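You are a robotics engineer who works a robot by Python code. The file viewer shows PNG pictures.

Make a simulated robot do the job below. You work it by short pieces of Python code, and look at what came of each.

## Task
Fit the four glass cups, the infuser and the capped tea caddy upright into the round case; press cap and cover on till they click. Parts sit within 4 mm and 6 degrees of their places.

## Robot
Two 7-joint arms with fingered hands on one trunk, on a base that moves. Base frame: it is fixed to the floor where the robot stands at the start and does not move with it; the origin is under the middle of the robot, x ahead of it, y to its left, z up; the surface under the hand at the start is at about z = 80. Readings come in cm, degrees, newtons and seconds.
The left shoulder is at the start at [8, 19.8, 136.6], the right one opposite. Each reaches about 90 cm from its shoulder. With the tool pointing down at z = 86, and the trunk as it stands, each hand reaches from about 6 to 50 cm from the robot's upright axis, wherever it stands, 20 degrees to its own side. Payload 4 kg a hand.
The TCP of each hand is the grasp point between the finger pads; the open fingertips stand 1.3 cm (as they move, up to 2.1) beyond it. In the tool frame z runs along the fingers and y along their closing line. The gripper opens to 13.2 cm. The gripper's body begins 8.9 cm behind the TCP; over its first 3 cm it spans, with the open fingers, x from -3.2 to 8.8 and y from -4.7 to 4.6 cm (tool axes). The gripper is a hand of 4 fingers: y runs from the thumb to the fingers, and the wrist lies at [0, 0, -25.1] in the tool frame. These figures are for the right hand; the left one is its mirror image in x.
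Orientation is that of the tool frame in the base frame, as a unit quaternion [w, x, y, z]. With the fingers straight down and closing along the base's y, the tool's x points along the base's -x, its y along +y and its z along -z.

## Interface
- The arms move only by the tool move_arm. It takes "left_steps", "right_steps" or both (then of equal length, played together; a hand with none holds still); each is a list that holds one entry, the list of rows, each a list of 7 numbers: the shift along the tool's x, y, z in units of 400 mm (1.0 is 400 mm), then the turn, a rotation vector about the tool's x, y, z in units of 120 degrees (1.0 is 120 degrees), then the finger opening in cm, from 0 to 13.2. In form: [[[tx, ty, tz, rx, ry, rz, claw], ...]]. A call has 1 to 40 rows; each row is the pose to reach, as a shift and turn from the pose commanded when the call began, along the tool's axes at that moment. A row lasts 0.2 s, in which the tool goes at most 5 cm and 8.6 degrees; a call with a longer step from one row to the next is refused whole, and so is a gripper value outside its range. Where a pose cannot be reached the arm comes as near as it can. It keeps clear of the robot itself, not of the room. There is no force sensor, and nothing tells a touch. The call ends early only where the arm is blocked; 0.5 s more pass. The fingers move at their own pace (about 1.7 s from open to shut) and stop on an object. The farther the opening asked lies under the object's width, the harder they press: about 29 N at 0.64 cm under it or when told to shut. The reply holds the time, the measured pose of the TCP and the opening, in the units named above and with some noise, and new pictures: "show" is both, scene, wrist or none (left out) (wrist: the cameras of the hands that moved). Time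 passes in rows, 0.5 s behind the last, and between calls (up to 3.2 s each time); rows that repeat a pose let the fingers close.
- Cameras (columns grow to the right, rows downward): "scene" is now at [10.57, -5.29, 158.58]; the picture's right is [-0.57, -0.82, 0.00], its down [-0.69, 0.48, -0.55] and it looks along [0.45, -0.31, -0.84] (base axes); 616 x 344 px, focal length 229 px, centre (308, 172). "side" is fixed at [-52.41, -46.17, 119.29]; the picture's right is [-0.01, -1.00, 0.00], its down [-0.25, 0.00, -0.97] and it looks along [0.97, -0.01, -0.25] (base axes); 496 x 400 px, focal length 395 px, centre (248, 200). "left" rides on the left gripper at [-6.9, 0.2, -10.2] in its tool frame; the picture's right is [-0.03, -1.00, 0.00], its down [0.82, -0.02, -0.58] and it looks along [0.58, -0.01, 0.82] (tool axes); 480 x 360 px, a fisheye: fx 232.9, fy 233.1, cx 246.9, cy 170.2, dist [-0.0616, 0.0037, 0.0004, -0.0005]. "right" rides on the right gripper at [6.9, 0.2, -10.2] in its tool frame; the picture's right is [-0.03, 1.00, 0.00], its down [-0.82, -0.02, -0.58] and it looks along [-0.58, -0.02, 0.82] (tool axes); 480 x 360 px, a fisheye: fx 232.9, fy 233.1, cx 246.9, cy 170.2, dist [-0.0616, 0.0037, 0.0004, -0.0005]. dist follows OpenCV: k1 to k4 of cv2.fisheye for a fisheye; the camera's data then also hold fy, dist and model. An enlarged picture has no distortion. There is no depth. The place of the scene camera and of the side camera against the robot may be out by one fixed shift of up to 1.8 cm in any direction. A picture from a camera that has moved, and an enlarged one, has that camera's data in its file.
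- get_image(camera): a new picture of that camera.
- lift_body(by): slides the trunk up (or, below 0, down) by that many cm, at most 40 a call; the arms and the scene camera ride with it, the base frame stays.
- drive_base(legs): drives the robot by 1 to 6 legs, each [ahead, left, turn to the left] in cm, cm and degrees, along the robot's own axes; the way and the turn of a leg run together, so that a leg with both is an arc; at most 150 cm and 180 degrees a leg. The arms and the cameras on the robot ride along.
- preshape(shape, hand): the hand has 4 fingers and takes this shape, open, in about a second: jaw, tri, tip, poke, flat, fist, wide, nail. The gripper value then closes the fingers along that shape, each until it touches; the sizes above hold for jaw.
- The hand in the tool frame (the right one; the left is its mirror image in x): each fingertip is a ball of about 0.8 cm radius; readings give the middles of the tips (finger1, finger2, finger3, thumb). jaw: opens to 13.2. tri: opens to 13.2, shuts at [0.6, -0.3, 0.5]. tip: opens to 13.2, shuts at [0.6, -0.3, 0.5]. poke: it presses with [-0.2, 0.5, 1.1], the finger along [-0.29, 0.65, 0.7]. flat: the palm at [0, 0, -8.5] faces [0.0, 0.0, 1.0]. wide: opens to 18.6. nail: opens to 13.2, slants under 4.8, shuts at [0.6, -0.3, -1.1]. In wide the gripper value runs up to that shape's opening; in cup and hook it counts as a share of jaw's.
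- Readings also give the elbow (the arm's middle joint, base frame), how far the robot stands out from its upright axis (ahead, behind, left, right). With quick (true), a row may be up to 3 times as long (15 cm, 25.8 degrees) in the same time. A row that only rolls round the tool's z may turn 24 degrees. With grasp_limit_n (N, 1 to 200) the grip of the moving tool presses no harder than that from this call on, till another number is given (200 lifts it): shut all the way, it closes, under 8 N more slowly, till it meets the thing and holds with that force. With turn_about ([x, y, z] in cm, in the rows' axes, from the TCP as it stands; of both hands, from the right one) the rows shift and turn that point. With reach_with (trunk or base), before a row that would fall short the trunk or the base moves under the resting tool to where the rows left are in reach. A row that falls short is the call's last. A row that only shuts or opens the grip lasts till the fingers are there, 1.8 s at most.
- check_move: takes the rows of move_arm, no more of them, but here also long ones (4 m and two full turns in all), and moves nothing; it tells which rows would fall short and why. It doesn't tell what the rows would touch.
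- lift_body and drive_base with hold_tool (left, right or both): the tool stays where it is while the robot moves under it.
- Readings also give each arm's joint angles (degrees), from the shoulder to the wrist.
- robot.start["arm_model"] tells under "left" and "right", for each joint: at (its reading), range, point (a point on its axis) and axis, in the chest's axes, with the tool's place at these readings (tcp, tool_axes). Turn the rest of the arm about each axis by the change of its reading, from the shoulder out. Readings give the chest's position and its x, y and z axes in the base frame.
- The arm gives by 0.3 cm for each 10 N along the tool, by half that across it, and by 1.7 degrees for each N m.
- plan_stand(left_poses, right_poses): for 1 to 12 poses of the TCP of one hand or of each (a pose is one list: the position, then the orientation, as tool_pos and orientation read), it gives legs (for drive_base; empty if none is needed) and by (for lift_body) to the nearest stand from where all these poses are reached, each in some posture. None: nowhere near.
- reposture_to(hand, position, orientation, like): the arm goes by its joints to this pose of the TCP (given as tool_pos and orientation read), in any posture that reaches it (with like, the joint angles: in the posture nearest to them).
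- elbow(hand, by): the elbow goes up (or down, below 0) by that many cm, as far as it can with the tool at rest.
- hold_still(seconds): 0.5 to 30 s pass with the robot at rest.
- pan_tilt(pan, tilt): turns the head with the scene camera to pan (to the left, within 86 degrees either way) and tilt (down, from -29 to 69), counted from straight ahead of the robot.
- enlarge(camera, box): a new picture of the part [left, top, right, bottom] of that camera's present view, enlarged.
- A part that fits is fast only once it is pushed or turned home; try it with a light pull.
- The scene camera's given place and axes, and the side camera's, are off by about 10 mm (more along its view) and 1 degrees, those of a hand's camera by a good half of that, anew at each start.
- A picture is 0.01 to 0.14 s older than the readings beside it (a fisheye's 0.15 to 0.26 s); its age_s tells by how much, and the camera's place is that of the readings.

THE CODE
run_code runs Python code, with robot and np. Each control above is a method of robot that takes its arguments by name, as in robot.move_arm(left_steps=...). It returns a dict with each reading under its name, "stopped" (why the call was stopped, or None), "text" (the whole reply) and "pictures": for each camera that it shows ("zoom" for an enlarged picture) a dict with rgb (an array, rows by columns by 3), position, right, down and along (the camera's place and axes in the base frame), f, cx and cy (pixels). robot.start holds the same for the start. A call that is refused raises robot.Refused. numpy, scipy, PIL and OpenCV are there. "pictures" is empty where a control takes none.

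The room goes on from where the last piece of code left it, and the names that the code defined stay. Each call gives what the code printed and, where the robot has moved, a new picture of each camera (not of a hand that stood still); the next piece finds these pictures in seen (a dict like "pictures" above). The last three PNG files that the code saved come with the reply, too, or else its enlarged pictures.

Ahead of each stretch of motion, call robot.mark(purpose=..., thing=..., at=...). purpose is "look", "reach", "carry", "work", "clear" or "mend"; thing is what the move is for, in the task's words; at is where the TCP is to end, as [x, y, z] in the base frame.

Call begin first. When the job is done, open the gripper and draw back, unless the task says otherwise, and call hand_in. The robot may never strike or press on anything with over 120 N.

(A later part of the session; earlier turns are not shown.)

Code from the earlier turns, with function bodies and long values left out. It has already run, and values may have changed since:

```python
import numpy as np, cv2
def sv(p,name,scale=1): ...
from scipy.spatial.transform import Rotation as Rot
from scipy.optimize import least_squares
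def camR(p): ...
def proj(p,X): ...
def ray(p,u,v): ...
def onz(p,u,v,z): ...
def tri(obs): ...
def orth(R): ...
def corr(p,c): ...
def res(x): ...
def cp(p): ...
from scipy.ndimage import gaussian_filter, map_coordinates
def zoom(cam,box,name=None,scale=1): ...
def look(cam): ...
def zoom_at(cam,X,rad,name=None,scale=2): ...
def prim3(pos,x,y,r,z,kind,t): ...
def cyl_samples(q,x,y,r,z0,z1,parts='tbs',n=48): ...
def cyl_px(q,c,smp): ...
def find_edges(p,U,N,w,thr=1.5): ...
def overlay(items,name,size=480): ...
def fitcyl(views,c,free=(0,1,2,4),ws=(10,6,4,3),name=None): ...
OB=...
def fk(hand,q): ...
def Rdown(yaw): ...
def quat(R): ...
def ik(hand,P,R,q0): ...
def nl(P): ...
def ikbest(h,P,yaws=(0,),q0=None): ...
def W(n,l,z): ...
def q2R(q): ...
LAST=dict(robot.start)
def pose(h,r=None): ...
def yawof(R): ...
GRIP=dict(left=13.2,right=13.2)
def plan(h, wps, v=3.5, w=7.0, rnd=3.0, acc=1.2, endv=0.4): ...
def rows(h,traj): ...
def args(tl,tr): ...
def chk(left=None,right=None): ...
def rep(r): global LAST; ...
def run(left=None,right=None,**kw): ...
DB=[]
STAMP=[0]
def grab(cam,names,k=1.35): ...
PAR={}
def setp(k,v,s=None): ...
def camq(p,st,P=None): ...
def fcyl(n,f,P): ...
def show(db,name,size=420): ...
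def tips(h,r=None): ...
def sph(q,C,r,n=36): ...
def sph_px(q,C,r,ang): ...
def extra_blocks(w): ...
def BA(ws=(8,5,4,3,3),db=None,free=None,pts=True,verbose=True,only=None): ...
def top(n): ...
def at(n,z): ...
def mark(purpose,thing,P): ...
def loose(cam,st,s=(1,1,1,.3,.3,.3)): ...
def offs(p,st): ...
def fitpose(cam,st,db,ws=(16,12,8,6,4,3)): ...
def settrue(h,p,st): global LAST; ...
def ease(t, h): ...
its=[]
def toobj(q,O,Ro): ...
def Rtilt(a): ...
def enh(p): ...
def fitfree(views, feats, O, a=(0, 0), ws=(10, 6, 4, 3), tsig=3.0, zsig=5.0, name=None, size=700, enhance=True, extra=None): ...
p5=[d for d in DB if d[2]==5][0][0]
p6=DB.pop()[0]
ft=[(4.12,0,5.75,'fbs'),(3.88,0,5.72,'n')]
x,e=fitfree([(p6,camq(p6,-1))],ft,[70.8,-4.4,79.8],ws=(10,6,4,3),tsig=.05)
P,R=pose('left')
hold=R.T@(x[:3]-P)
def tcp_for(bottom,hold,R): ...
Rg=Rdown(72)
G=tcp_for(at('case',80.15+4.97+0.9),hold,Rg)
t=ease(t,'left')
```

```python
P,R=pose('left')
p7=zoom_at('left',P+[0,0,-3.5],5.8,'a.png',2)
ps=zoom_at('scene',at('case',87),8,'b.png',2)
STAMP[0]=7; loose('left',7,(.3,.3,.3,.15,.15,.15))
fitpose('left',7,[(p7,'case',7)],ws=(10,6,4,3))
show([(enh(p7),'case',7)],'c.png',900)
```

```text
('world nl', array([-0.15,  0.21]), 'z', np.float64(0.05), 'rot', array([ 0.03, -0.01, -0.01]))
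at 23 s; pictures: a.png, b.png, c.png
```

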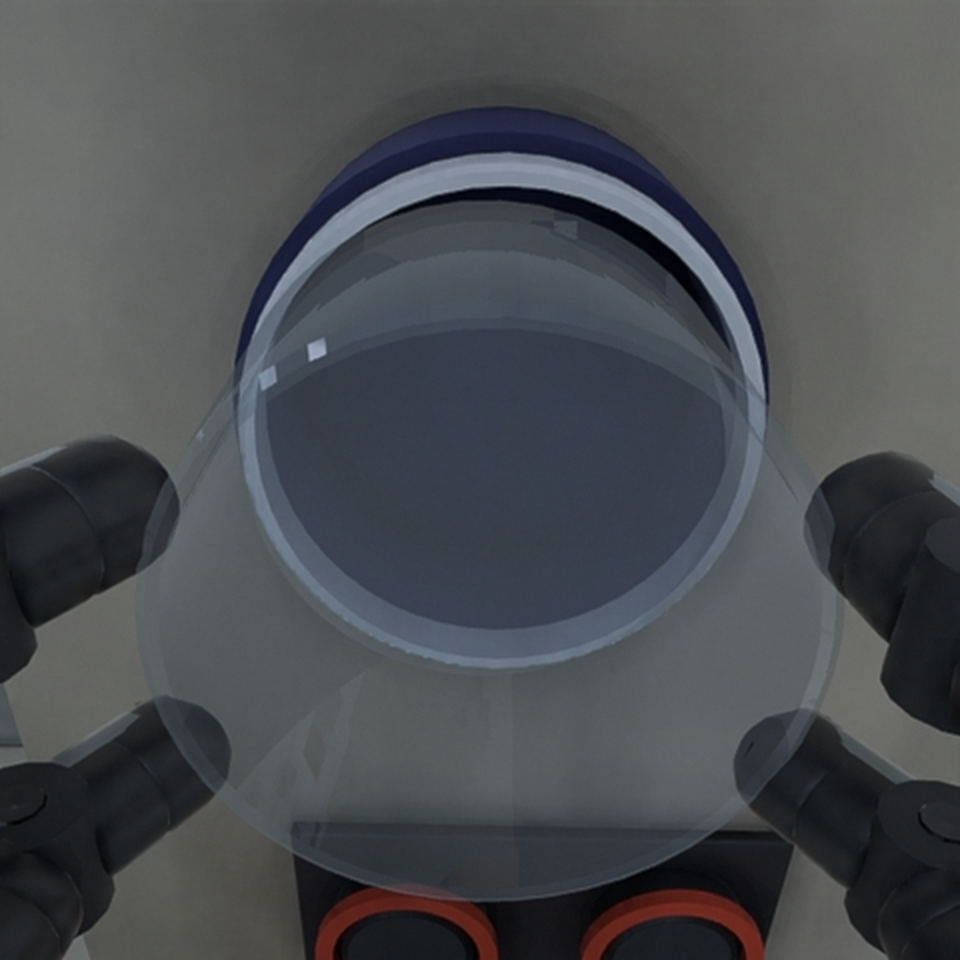

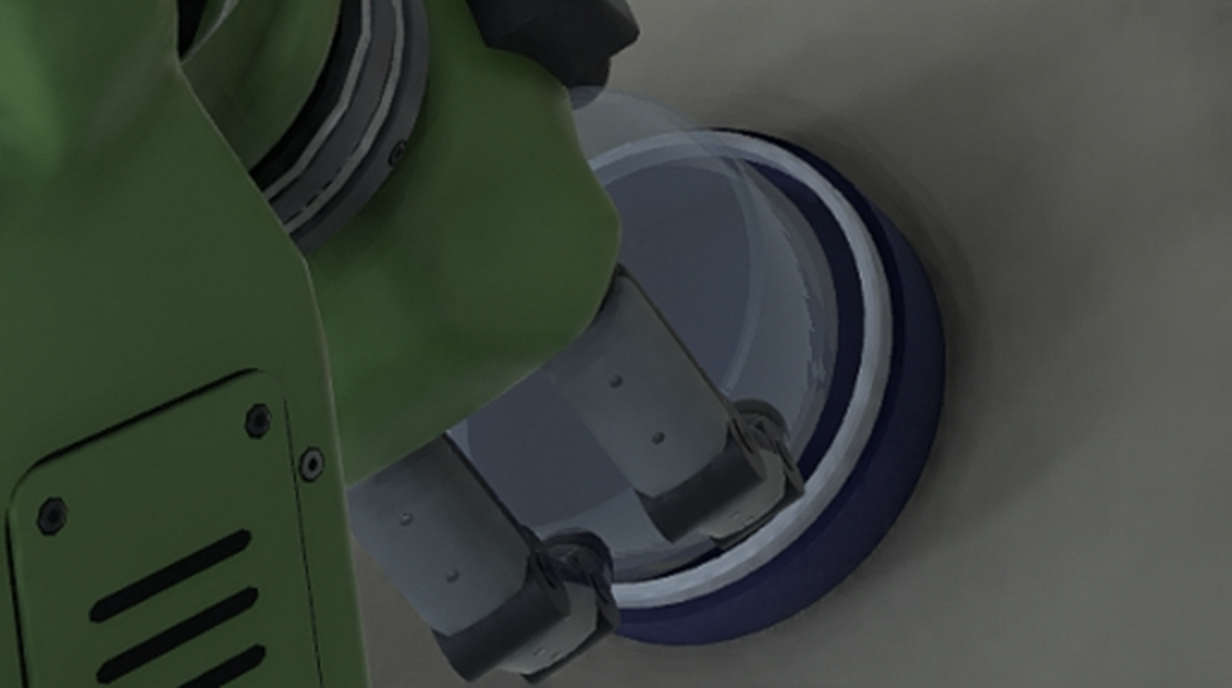

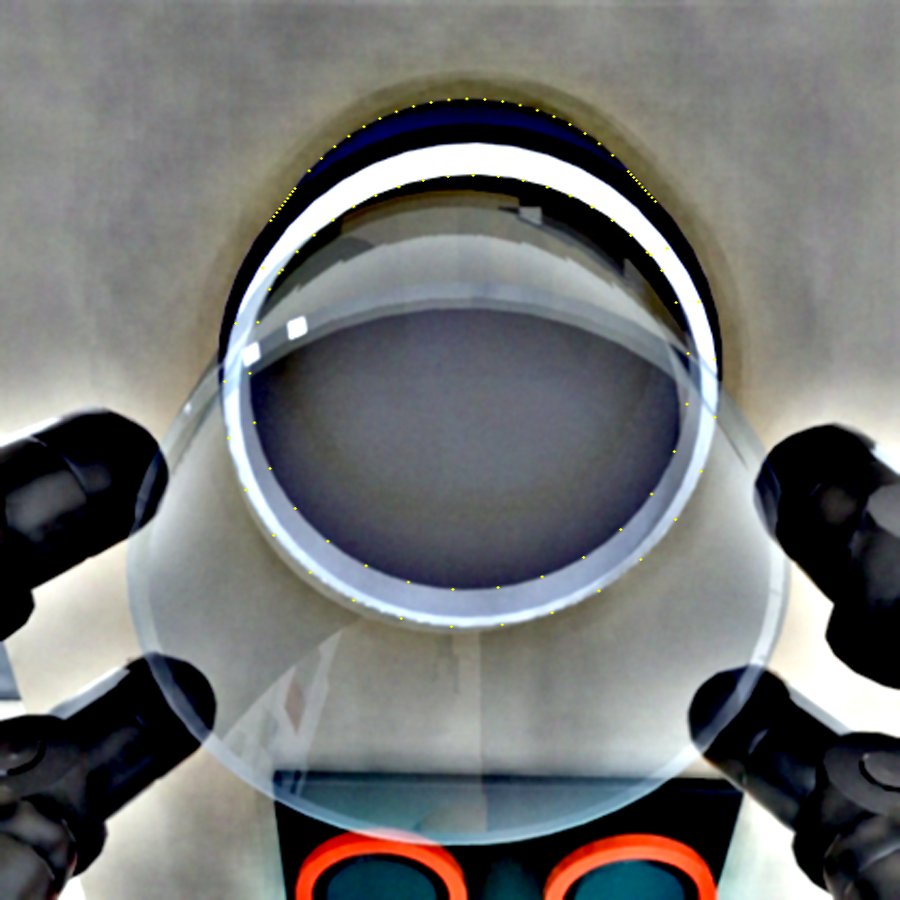

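```python
def fitgen(views,model,x0,sig,ws=(8,5,4,3),name=None,size=800,enhance=True,n=64):
    # model(x)->list of (cylinder, parts) in the world, upright unless x holds 'ax','ay'
    keys=list(x0); x=np.array([x0[k] for k in keys],float); xi=x.copy(); sg=np.array([sig.get(k,1e-4) for k in keys])
    def geo(q,x):
        d=dict(zip(keys,x)); return toobj(q,np.array([d['x'],d['y'],d['z']]),Rtilt([d.get('ax',0),d.get('ay',0)])),model(d)
    for w in ws:
        D=[]
        for vi,(p,q) in enumerate(views):
            o,fs=geo(q,x); kk=max(1,p['f']/np.linalg.norm(o['position'])/40)
            for fi,f in enumerate(fs):
                c=(0,0,*f[:3]); smp=cyl_samples(o,*c,f[3],n=n)
                if not smp: continue
                U,N=cyl_px(o,c,smp); E,ok=find_edges(p,U,N,w*kk,thr=1.0)
                if 'mask' in p: ok&=p['mask'](U)
                D.append((vi,fi,smp,E,ok,kk))
        def fn(x):
            G=[geo(q,x) for p,q in views]; r=[]
            for vi,fi,smp,E,ok,kk in D:
                o,fs=G[vi]; U,N=cyl_px(o,(0,0,*fs[fi][:3]),smp); r.append(((U-E)*N).sum(1)[ok]/kk)
            return np.concatenate(r)
        r0=fn(x); J=np.array([(fn(x+1e-3*e)-r0)/1e-3 for e in np.eye(len(x))]).T; dx=np.zeros(len(x)); sc=max(.8,w/3)
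        for it in range(10):
            rr=r0+J@dx; wt=1/(1+(rr/sc)**2)/9; A=J.T@(J*wt[:,None])+np.diag(1/sg**2); dx=np.linalg.solve(A,-J.T@(r0*wt)-(x-xi)/sg**2)
        x=x+dx
    if name:
        its=[]
        for vi,(p,q) in enumerate(views):
            o,fs=geo(q,x); its.append((enh(p) if enhance else p,[(cyl_px(o,(0,0,*fs[fi][:3]),smp)[0],(255,0,0)) for v,fi,smp,E,ok,kk in D if v==vi]))
        overlay(its,name,size)
    d=dict(zip(keys,x)); sd=np.sqrt(np.diag(np.linalg.inv(A)))
    print(' '.join('%s=%.2f(%.2f)'%(k,v,s) for k,v,s in zip(keys,x,sd) if k in sig),'res %.2f'%np.median(np.abs(rr)))
    return d
def cupm(d): return [(d['r'],0,d['h'],'fs'),(d['rb'],0,d['h'],'b'),(d['ri'],0,d['h'],'t'),(d['r'],0,d['h'],'n')]
c5=fitgen([(p5,camq(p5,5))],cupm,dict(x=70.51,y=-4.12,z=80.15,r=4.12,h=5.75,rb=4.05,ri=3.9),dict(x=.3,y=.3,r=.1,h=.2,rb=.2,ri=.2),name='a.png')
settrue('left',p7,7); P,R=pose('left'); B=P+R@np.array([0,-.15,5.75])
c7=fitgen([(p7,camq(p7,7))],cupm,dict(c5,x=B[0],y=B[1],z=B[2],ax=0,ay=0),dict(x=.3,y=.3,z=.3,ax=1,ay=1),ws=(12,8,5,4,3),name='b.png')
B=np.array([c7['x'],c7['y'],c7['z']]); print('bottom - case',nl(B-at('case',0)).round(2),'hold',(R.T@(B-P)).round(2))
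```

```text
x=70.53(0.02) y=-4.09(0.07) r=4.12(0.04) h=5.65(0.13) rb=4.07(0.06) ri=3.86(0.04) res 0.23
true left [ 41.97 -36.5   91.94] read [ 42.05 -36.75  91.89]
x=42.32(0.03) y=-36.43(0.02) z=86.49(0.02) ax=-1.27(0.33) ay=-0.50(0.21) res 0.74
bottom - case [-0.08  0.42] hold [-0.17 -0.33  5.45]
at 23 s; pictures: a.png, b.png
```

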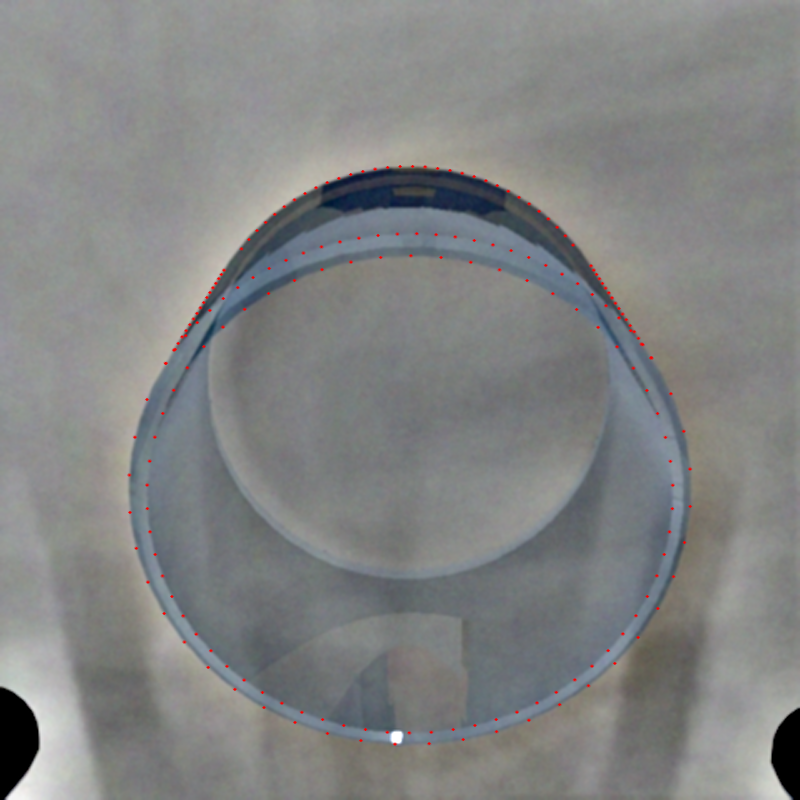

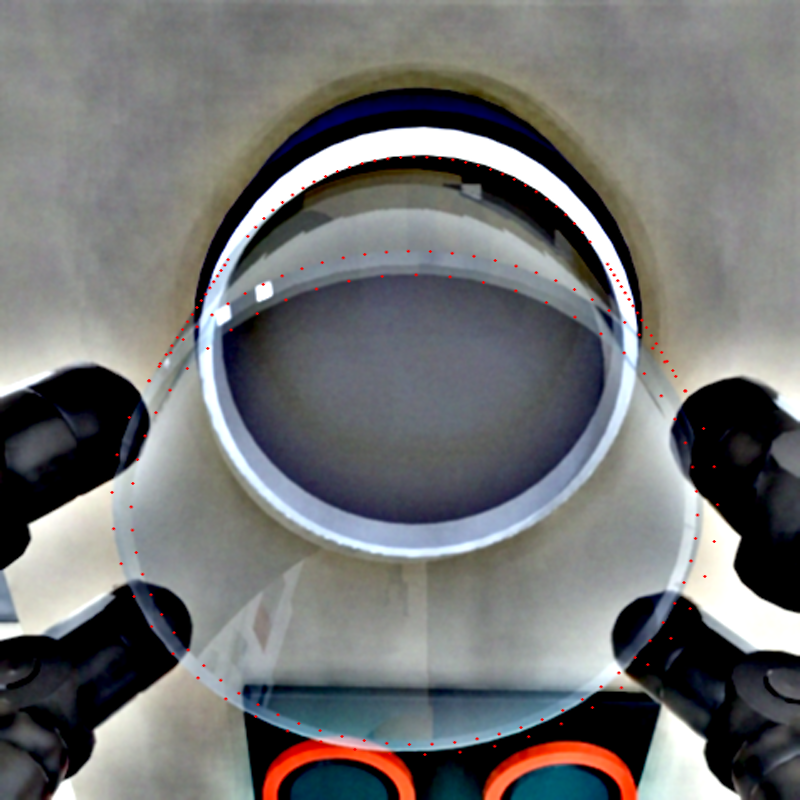

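```python
c6=fitgen([(p6,camq(p6,-1))],cupm,dict(c5,x=70.8,y=-4.4,z=79.9,ax=0,ay=0),dict(x=.3,y=.3,z=.3,ax=1,ay=1),ws=(12,8,5,4,3,2),name='a.png')
P6=np.array([70.64,-4.35,85.64]); R6=np.array([[-0.30334718,-0.95287937,0.00118077],[-0.95287937,0.30334517,-0.00161505],[0.00118077,-0.00161505,-0.999998]])
def xyz(d): return np.array([d['x'],d['y'],d['z']])
hold=R6.T@(xyz(c6)-P6); ax=R6.T@Rtilt([c6['ax'],c6['ay']])[:,2]; print(hold.round(2),np.degrees(ax[:2]).round(2))
B=P+R@hold; a=np.degrees((R@ax)[:2])
print('pred bottom - case',nl(B-at('case',0)).round(2),B[2],a)
c7=fitgen([(p7,camq(p7,7))],cupm,dict(c5,x=B[0],y=B[1],z=B[2],ax=a[0],ay=a[1]),dict(x=.1,y=.1,z=.1,ax=.5,ay=.5),ws=(3,2,2),name='b.png')
B=xyz(c7); print('bottom - case',nl(B-at('case',0)).round(2),'hold',(R.T@(B-P)).round(2))
```

```text
x=70.86(0.02) y=-4.36(0.02) z=80.12(0.02) ax=0.24(0.32) ay=0.02(0.21) res 0.22
[-0.07 -0.2   5.52] [-0.03 -0.32]
pred bottom - case [-0.22  0.31] 86.41716363445644 [ 0.54042182 -0.22777817]
x=42.18(0.03) y=-36.45(0.02) z=86.40(0.03) ax=0.24(0.32) ay=-0.44(0.21) res 0.64
bottom - case [-0.21  0.35] hold [-0.11 -0.2   5.53]
at 23 s; pictures: a.png, b.png
```

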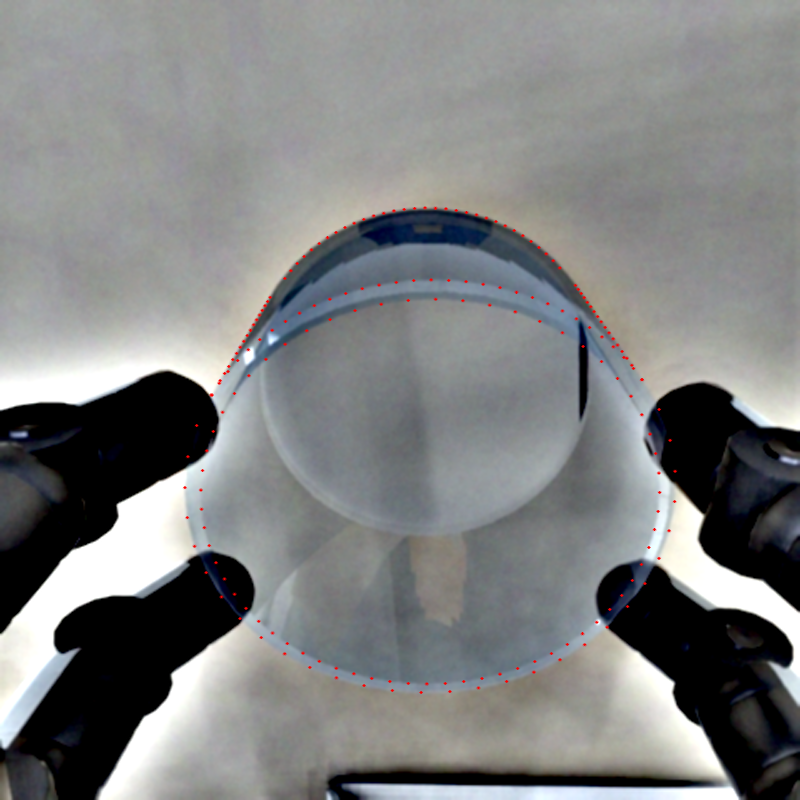

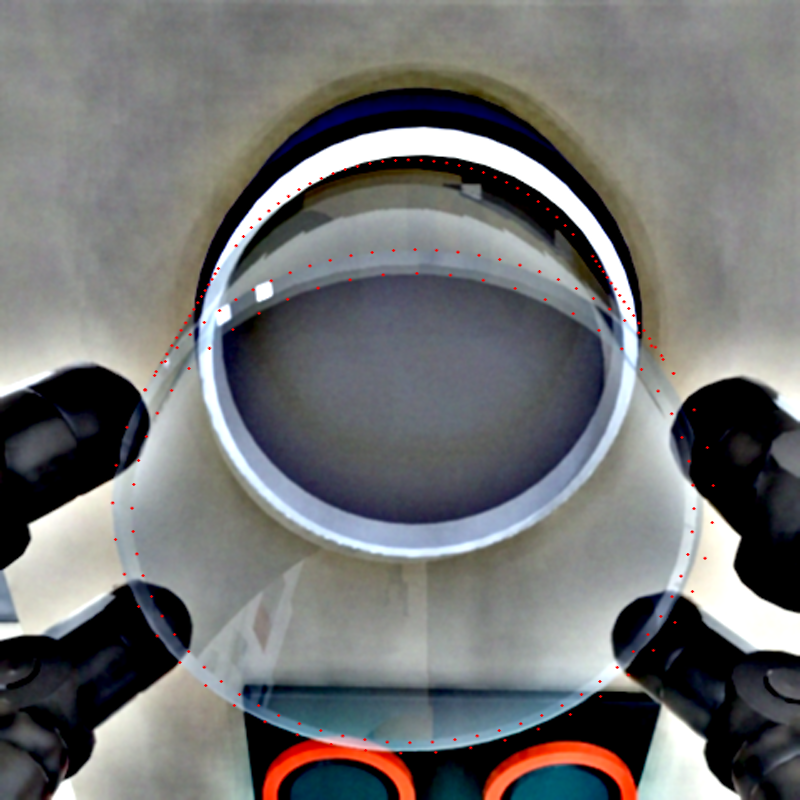

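```python
def find_edges(p,U,N,w,thr=1.5):
    if 'sm' not in p: p['sm']=gaussian_filter(np.asarray(p['rgb'],float),(1,1,0))
    im=p['sm']; H,W_=im.shape[:2]; s=np.arange(-w-1,w+1.01,.25); T=np.c_[-N[:,1],N[:,0]]
    prof=0
    for k in (-2,0,2):
        XY=U[:,None,:]+s[None,:,None]*N[:,None,:]+k*T[:,None,:]-0.5
        prof=prof+np.stack([map_coordinates(im[...,c],[XY[...,1],XY[...,0]],order=1,mode='nearest') for c in range(3)],-1)/3
    g=np.linalg.norm(prof[:,4:]-prof[:,:-4],axis=-1); sm=s[2:-2]
    pk=np.zeros_like(g,bool); pk[:,1:-1]=(g[:,1:-1]>=g[:,:-2])&(g[:,1:-1]>=g[:,2:])
    bad=np.zeros(len(U),bool)
    if p.get('block') is not None:
        XY=U[:,None,:]+sm[None,:,None]*N[:,None,:]-0.5
        bl=map_coordinates(p['block'],[XY[...,1],XY[...,0]],order=0,mode='nearest')>0; pk&=~bl; bad=bl[:,len(sm)//2]
    gw=np.where(pk,np.minimum(g,p.get('cap',1e9))*np.exp(-.5*(sm/w)**2),0)
    i=gw.argmax(1); off=sm[i]; st=np.where(pk,g,0)[np.arange(len(i)),i]
    ok=(st>thr)&~bad&(U[:,0]>w)&(U[:,0]<W_-w)&(U[:,1]>w)&(U[:,1]<H-w)
    return U+off[:,None]*N,ok
def block(p,q,circles=(),balls=(),th=5,br=1.05):
    m=np.zeros(p['rgb'].shape[:2],np.uint8); t=np.linspace(0,2*np.pi,200)
    for x,y,r,z in circles:
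        cv2.polylines(m,[(proj(q,np.c_[x+r*np.cos(t),y+r*np.sin(t),z+0*t])-.5).round().astype(np.int32)],True,1,th)
    for C in balls: cv2.fillPoly(m,[sph(q,C,br).round().astype(np.int32)],1)
    p['block']=m
def casec():
    x,y,z=PAR['case.x'],PAR['case.y'],PAR['zt']
    return [(x,y,PAR[a],z+(PAR[b] if b else 0)) for a,b in [('case.r',None),('case.r','case.h'),('case.rl','case.h'),('case.rl','case.ht'),('case.ri','case.ht'),('case.ri','case.h')]]
q7=camq(p7,7); block(p7,q7,casec(),tips('left'),th=4)
B=P+R@hold
c7=fitgen([(p7,q7)],cupm,dict(c5,x=B[0]-.1,y=B[1]-.1,z=B[2]-.15,ax=0,ay=0),dict(x=.3,y=.3,z=.3,ax=1.5,ay=1.5),ws=(8,8,6,4,3,2),name='b.png',size=960)
B=xyz(c7); print('bottom - case',nl(B-at('case',0)).round(2),'hold',(R.T@(B-P)).round(2),'tilt nl',nl(np.array([c7['ax'],c7['ay']])))
```

```text
x=42.08(0.03) y=-36.56(0.03) z=86.25(0.03) ax=0.47(0.39) ay=0.25(0.27) res 0.25
bottom - case [-0.28  0.22] hold [ 0.03 -0.14  5.68] tilt nl [0.37251307 0.38508715]
at 23 s; pictures: b.png
```

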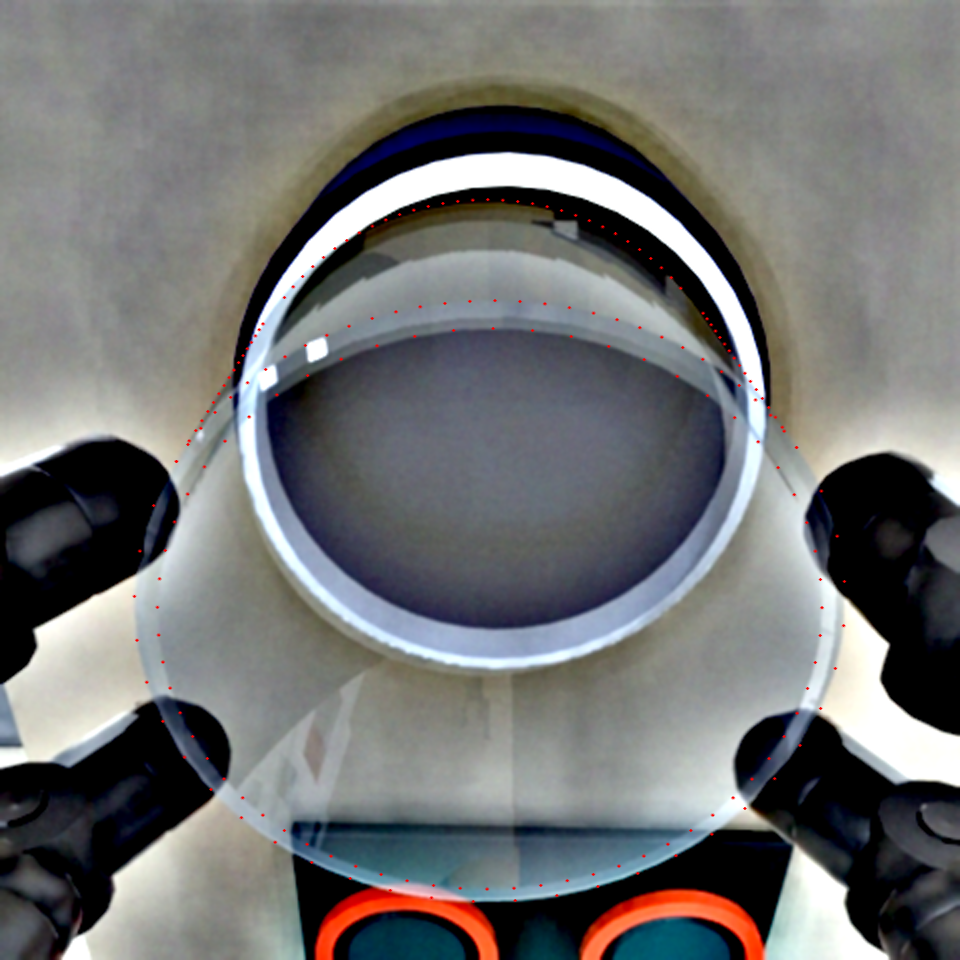

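```python
z5c=[d for d in DB if d[1]=='case' and d[0]['cam']=='right' and d[2]==0][0][0]
fitgen([(z5c,camq(z5c,0))],lambda d:[(4.29,0,d['h'],'f')],dict(x=PAR['case.x'],y=PAR['case.y'],z=80.15,h=.5),dict(h=.5),ws=(10,8,6),name='a.png',size=600)
def insert_path(h,B,target,zend,v=1.2,pre=0.5):
    P,R=pose(h); d=np.r_[np.asarray(target)[:2]-B[:2],0]; g=GRIP[h]
    zs=[.5*pre,pre]; u=.3
    L=P[2]-zend
    while zs[-1]<L-1e-6:
        rem=L-zs[-1]; u=min(v,u+(.1 if zs[-1]<1.8 else .4),max(.2,rem*.55)); zs.append(min(L,zs[-1]+u))
    return [(P+d*min(1,.75+.25*i)-[0,0,z],R,g) for i,z in enumerate(zs)]
t=insert_path('left',B,at('case',0),86.45); print([round(x[0][2],2) for x in t])
mark('carry','clear glass cup',t[-1][0]); run(left=t)
P,R=pose('left'); p8=zoom_at('left',P+[0,0,-2.5],6.2,'b.png',2); ps=zoom_at('scene',at('case',85),8,'c.png',2)
```

```text
h=0.59(0.06) res 1.51
[np.float64(91.69), np.float64(91.44), np.float64(91.04), np.float64(90.54), np.float64(89.94), np.float64(88.94), np.float64(87.74), np.float64(87.03), np.float64(86.71), np.float64(86.51), np.float64(86.45)]
t 25.2 stopped None chest [5.37, -33.47, 137.05]
  left [ 42.21 -37.07  86.3 ] nl [ 51.6  -22.21] yaw 71.9 tilt [-0.23  0.12] w 7.17 q [-22.5, -22.0, 32.8, 96.9, 127.4, 138.1, -29.9]
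  right [ 24.96 -82.5  101.46] nl [ 49.23 -70.75] yaw -18.4 tilt [-0.09  0.13] w 13.19 q [38.4, -38.2, 87.1, 68.9, 106.3, 163.4, -22.1]
at 25 s; pictures: scene, left, side, a.png, b.png, c.png
```

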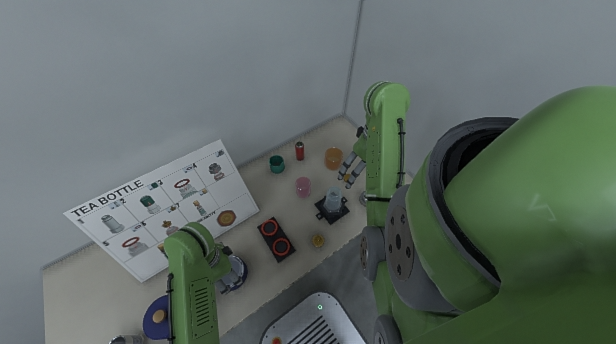

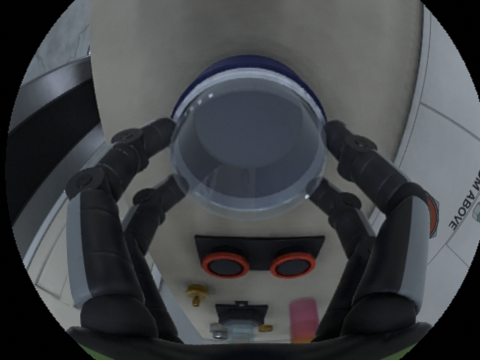

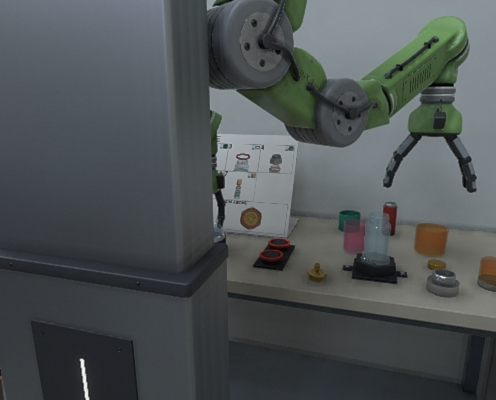

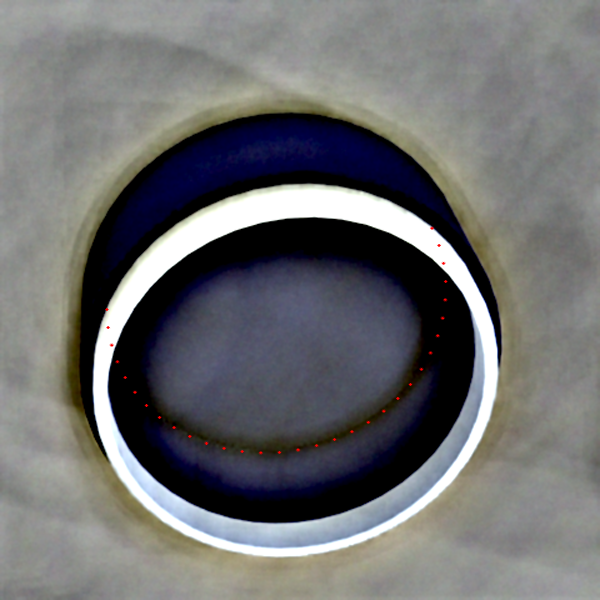

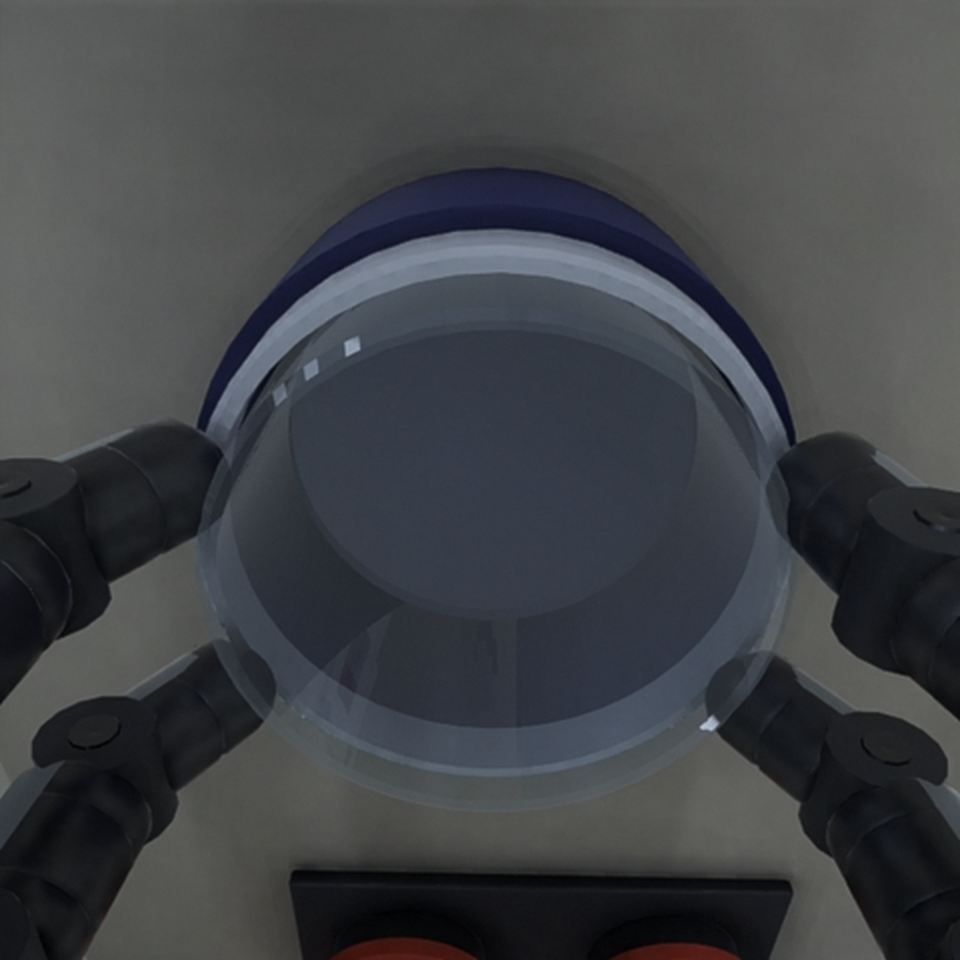

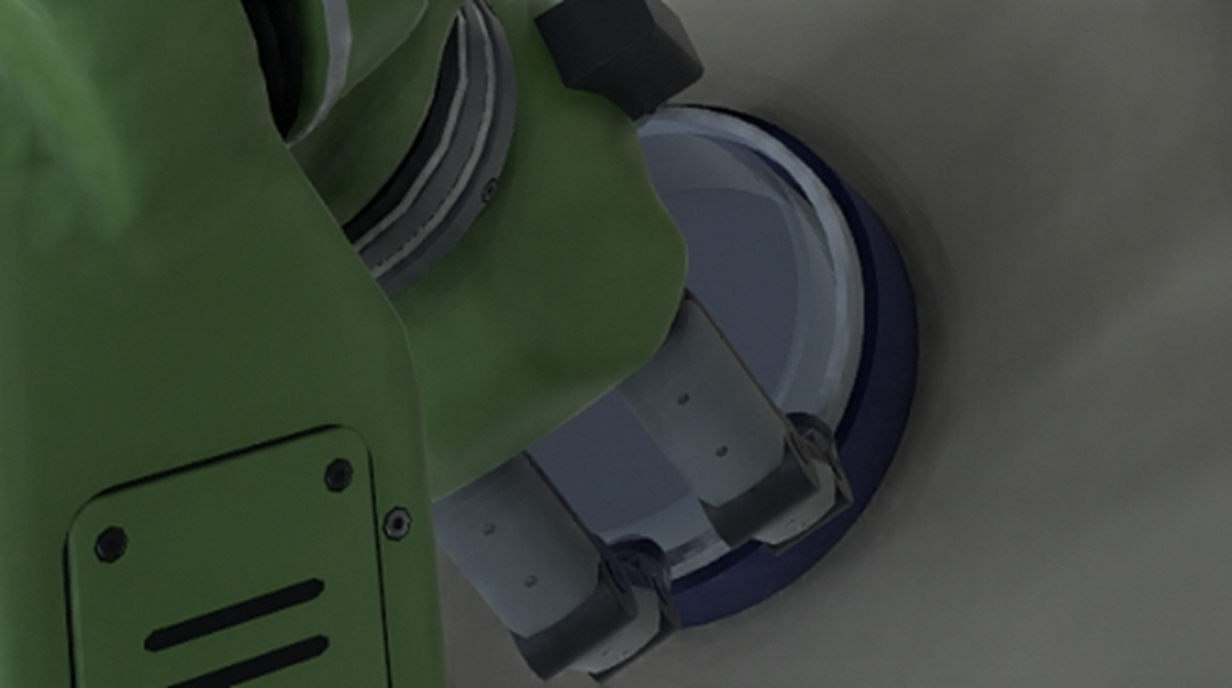

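```python
def release(h,g):
    P,R=pose(h); GRIP[h]=g; return [(P,R,g)]
P,R=pose('left'); G=at('green',90.0)
t=release('left',9.0)+plan('left',[(P+[0,0,9],72,9.0),(W(50,-4,96),72,8.5),(G+[0,0,5],72,7.6),(G,72,7.6)],rnd=3.5)
t=ease(t,'left')
for p,_,_ in t: print(nl(p).round(1),p[2].round(1),end='; ')
if chk(left=t):
    mark('clear','clear glass cup',G); run(left=t)
    ps=zoom_at('scene',at('case',84),7.5,'a.png',2)
    pg=zoom_at('left',at('green',84),5.2)
    cg=fitgen([(pg,camq(pg,-1))],cupm,dict(x=OB['green'][0],y=OB['green'][1],z=80.15,r=3.21,h=6.6,rb=3.16,ri=2.95),dict(x=.3,y=.3,z=.15,r=.03,h=.15,rb=.1,ri=.1),ws=(12,8,5,4,3),name='b.png')
```

```text
[ 51.6 -22.2] 86.3; [ 51.6 -22.2] 87.5; [ 51.6 -22.2] 89.9; [ 51.6 -22. ] 93.1; [ 51.4 -20.3] 95.0; [ 51.2 -17.2] 95.5; [ 50.9 -13.7] 95.6; [ 50.6 -10.3] 95.8; [50.2 -6.8] 95.9; [49.9 -3.3] 95.9; [49.5  0.1] 95.8; [49.1  3.6] 95.7; [48.7  7. ] 95.5; [48.2 10.5] 95.4; [47.9 13.7] 95.2; [47.6 16.2] 94.9; [47.4 17.6] 93.9; [47.3 18.3] 92.7; [47.3 18.3] 91.3; [47.3 18.3] 90.4; [47.3 18.3] 90.1; [47.3 18.3] 90.0; [47.3 18.3] 90.0; 23 0 rows: left hand would fall short: row 9, 10, 11, 12, 13, 14, 15, 16, 17, 18, 19, 20, 21, 22, 23 (row 9: the arm would meet the robot's body; short by 0.7 cm and 0.0 degrees; another posture of the arm reaches the last pose; with reach_with the robot looks for a place from which the rows are in reach)
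at 25 s; pictures: scene, side
```

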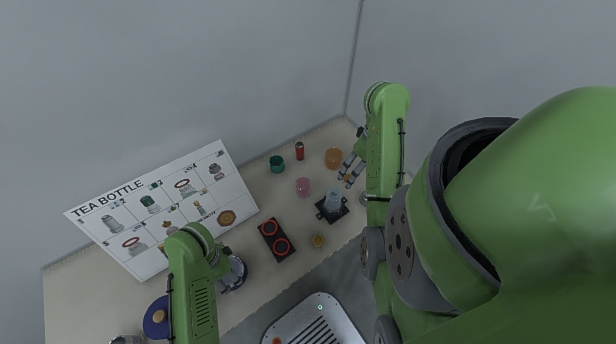

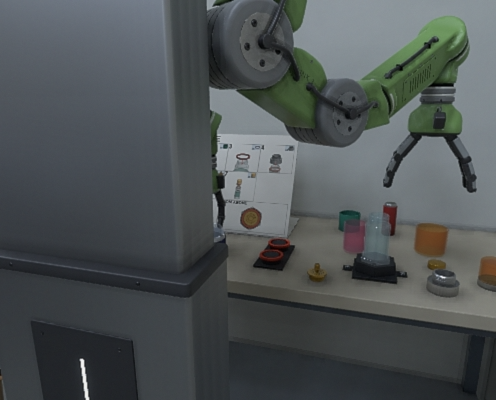

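```python
GRIP['left']=7.0
P,R=pose('left'); G=at('green',90.0)
for n1,n2 in [(55,54),(57,55),(59,57)]:
    t=plan('left',[(P+[0,0,8],72,9.0),(W(n1,-9,96),72,8.5),(W(n2,6,96),72,8.5),(G+[0,0,5],72,7.6),(G,72,7.6)],rnd=3.5)
    print(n1,n2); chk(left=t)
for n1 in (57,59):
  for nm,z0,z1 in [('green',86.8,99.5),('inf',87.8,100.5)]:
    t=plan('left',[(P+[0,0,8],72,9.0),(W(n1,-9,96),72,8.5),(W(n1-2,6,96),72,8.5),(at(nm,94),72,7.6),(at(nm,z0),72,7.6),(at(nm,95),72,7.6),(W(n1-2,5,z1),72,8.5),(W(n1,-9,z1),72,8.5),(at('case',z1),72,8.5),(at('case',88),72,8.5)],rnd=3.5,v=4.8)
    print(nm,n1); chk(left=t)
```

```text
55 54
20 0 rows: every row is in reach
57 55
20 0 rows: every row is in reach
59 57
21 0 rows: every row is in reach
green 57
32 0 rows: every row is in reach
inf 57
28 0 rows: every row is in reach
green 59
33 0 rows: every row is in reach
inf 59
29 0 rows: every row is in reach
at 25 s; pictures: scene, side
```

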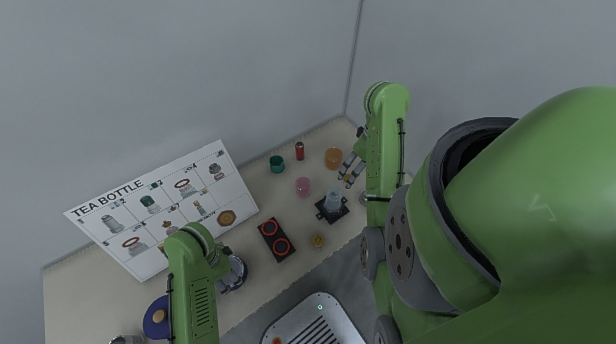

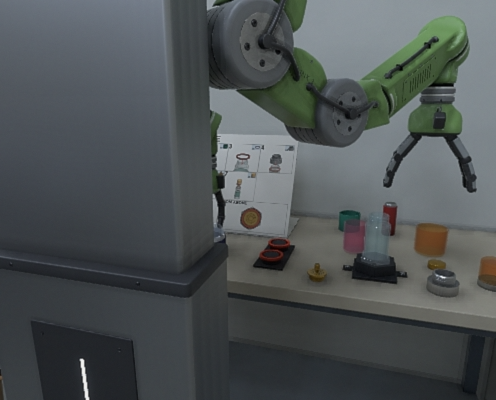

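```python
P,R=pose('left'); G=at('green',90.0)
t=release('left',9.0)+plan('left',[(P+[0,0,8],72,9.0),(W(56,-9,96),72,8.5),(W(54.5,6,96),72,8.5),(G+[0,0,5],72,7.6),(G,72,7.6)],rnd=3.5)
t=ease(t,'left')
if chk(left=t):
    mark('clear','clear glass cup',G); run(left=t)
    ps=zoom_at('scene',at('case',84),7.5,'a.png',2)
    pg=zoom_at('left',at('green',84),5.2)
    cg=fitgen([(pg,camq(pg,-1))],cupm,dict(x=OB['green'][0],y=OB['green'][1],z=80.15,r=3.21,h=6.6,rb=3.16,ri=2.95),dict(x=.3,y=.3,z=.15,r=.03,h=.15,rb=.1,ri=.1),ws=(12,8,5,4,3),name='b.png')
```

```text
23 0 rows: every row is in reach
t 31.6 stopped None chest [5.36, -33.4, 137.03]
  left [50.59  2.72 90.01] nl [47.27 18.22] yaw 72.2 tilt [0.41 0.02] w 7.61 q [50.7, -21.3, 58.1, 69.5, 130.1, 134.6, -100.2]
  right [ 25.05 -82.31 101.44] nl [ 49.26 -70.54] yaw -18.4 tilt [-0.11  0.02] w 13.19 q [38.4, -38.2, 87.1, 68.9, 106.3, 163.4, -22.1]
x=50.73(0.01) y=2.57(0.05) z=80.18(0.12) r=3.21(0.02) h=6.58(0.11) rb=3.16(0.04) ri=2.96(0.02) res 0.22
at 32 s; pictures: scene, left, side, a.png, b.png
```

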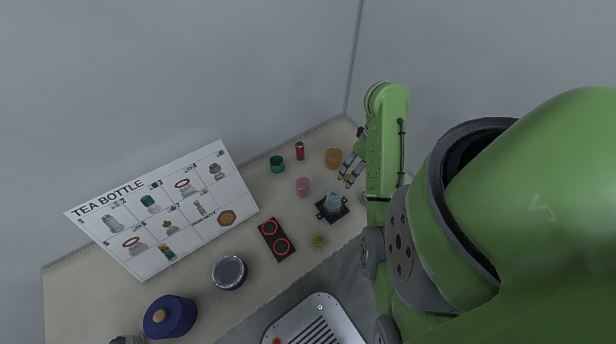

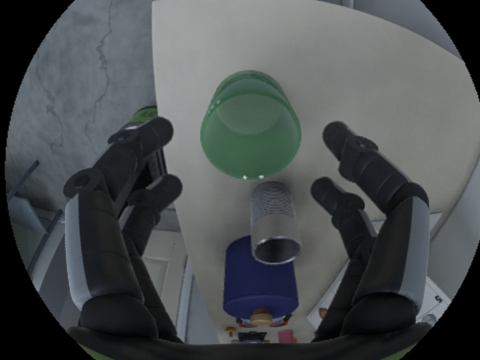

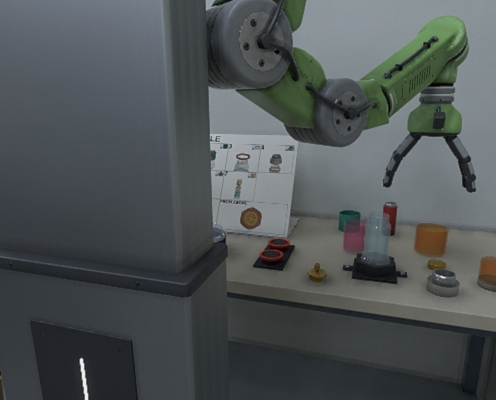

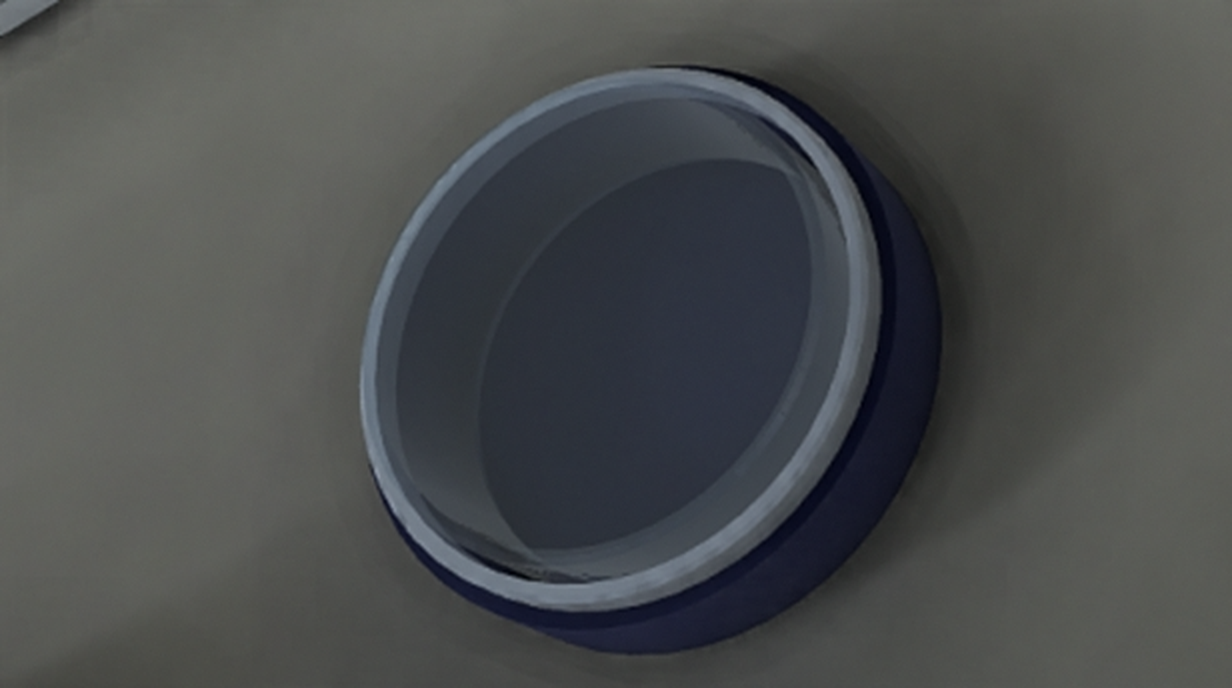

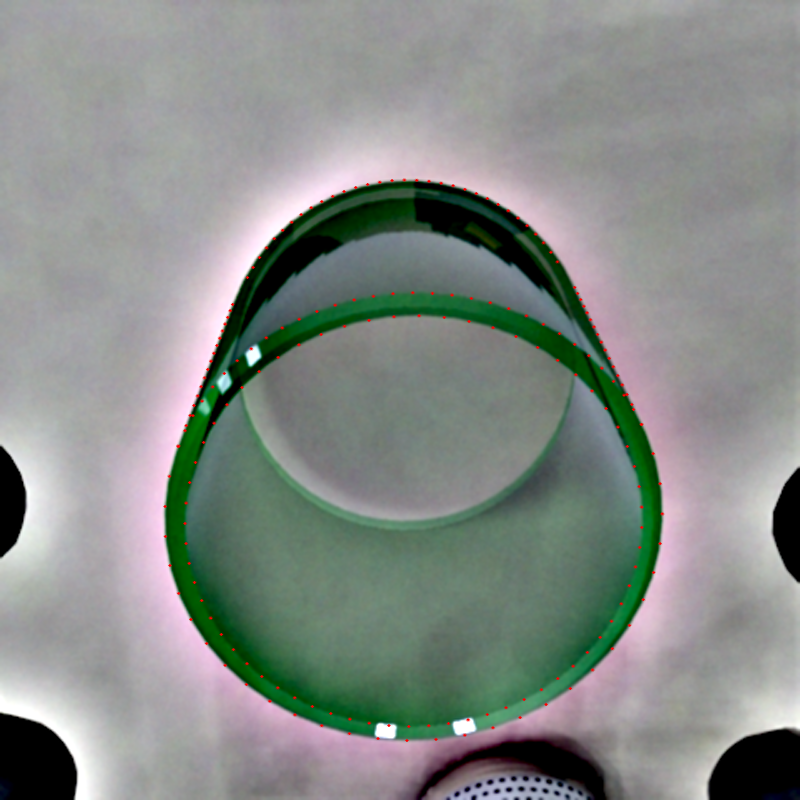

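```python
G=at('orange',89.6)
t=ease(plan('right',[(G+[0,0,6.5],-18,9.0),(G,-18,8.6)],rnd=3.5),'right')
if chk(right=t):
    mark('reach','orange glass cup',G-[0,0,3.2]); run(right=t)
    po=zoom_at('right',at('orange',84),5.5)
    co=fitgen([(po,camq(po,-1))],cupm,dict(x=OB['orange'][0],y=OB['orange'][1],z=80.15,r=3.66,h=6.12,rb=3.61,ri=3.41),dict(x=.3,y=.3,z=.15,r=.03,h=.1,rb=.1,ri=.1),ws=(12,8,5,4,3),name='b.png')
    print(OB['orange'])
```

```text
0 13 rows: every row is in reach
t 35.1 stopped None chest [5.47, -33.48, 137.27]
  left [50.58  2.7  90.03] nl [47.27 18.2 ] yaw 72.2 tilt [0.41 0.02] w 7.61 q [50.9, -21.3, 57.8, 69.7, 130.4, 134.1, -100.0]
  right [ 40.73 -92.3   89.59] nl [ 67.26 -75.2 ] yaw -17.7 tilt [0.36 0.06] w 8.39 q [30.0, 15.0, 37.6, 46.3, 138.1, 122.4, 17.2]
x=40.74(0.05) y=-92.28(0.02) z=80.26(0.11) r=3.68(0.02) h=6.14(0.08) rb=3.63(0.04) ri=3.42(0.02) res 0.24
[ 40.72472999 -92.29741782   3.67536958  80.14901794  86.34521709]
at 35 s; pictures: scene, right, side, b.png
```

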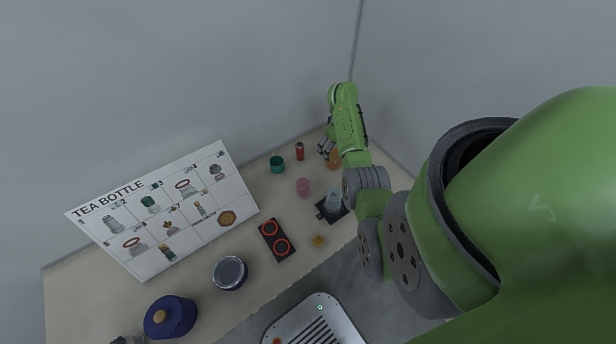

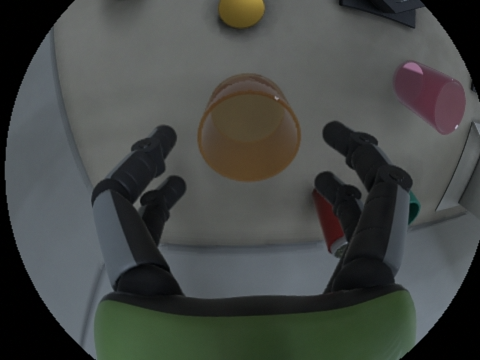

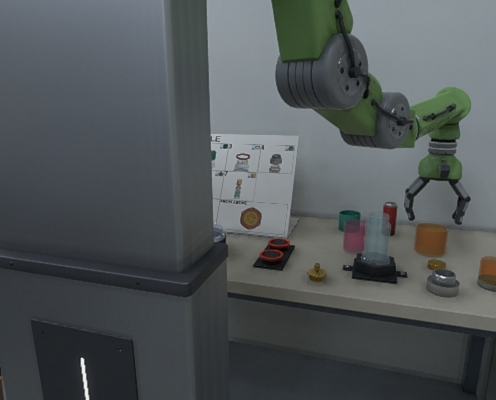

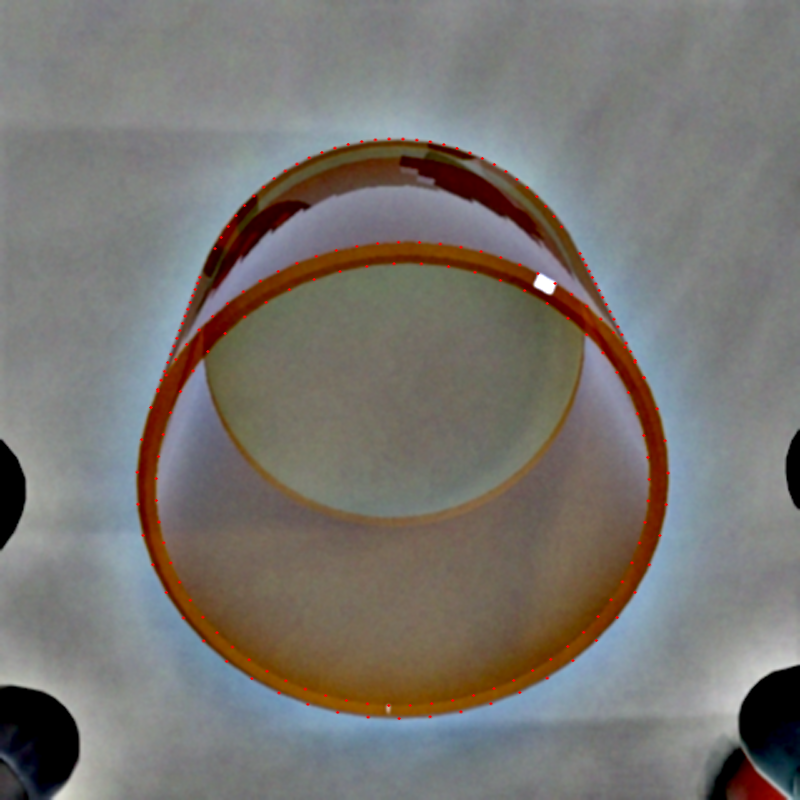

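```python
def grasp(h,c,depth,gpre,gshut,force=12,yaw=None):
    G=np.array([c['x'],c['y'],c['z']+c['h']-depth+0.5]); P,R=pose(h)
    t=plan(h,[(G,yaw,gpre)],v=1.5); t+=[(G,t[-1][1],gshut)]
    return G,t
G,t=grasp('right',co,0.56,7.9,5.8)
mark('reach','orange glass cup',G); run(right=t,grasp_limit_n=12); print(LAST['right_fingertips'])
def inhand(h,c,B,name='b.png',model=None,circles=(),ws=(12,8,5,4,3,2),st=-1,p=None,k=1.3,tilt=1.5):
    P,R=pose(h); 
    if p is None: p=zoom_at(h,P-[0,0,c['h']*.35],np.hypot(c['r'],c['h']/2)*k)
    q=camq(p,st); block(p,q,circles,tips(h),th=4)
    d=fitgen([(p,q)],model or cupm,dict(c,x=B[0],y=B[1],z=B[2],ax=0,ay=0),dict(x=.3,y=.3,z=.3,ax=tilt,ay=tilt),ws=ws,name=name)
    hold=R.T@(xyz(d)-P); print('hold',hold.round(2),'tilt nl',nl(np.array([d['ax'],d['ay']])).round(2)); return d,hold,p
d,hold,_=inhand('right',co,xyz(co))
```

```text
t 37.6 stopped None chest [5.47, -33.49, 137.26]
  left [50.58  2.69 90.03] nl [47.27 18.19] yaw 72.2 tilt [0.41 0.02] w 7.61 q [50.9, -21.3, 57.8, 69.7, 130.4, 134.1, -100.0]
  right [ 40.68 -92.3   86.3 ] nl [ 67.21 -75.21] yaw -17.7 tilt [0.24 0.08] w 5.99 q [29.9, 16.6, 32.2, 45.6, 141.9, 115.6, 21.1]
[[1.82, 3.75, 0.48], [-1.77, 3.8, 0.52], [-1.87, -3.91, 0.48], [1.96, -3.77, 0.55]]
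x=40.79(0.03) y=-92.21(0.03) z=80.22(0.03) ax=-0.36(0.23) ay=-0.17(0.31) res 0.23
hold [-0.05  0.1   6.08] tilt nl [-0.29 -0.27]
at 38 s; pictures: scene, right, side, b.png
```

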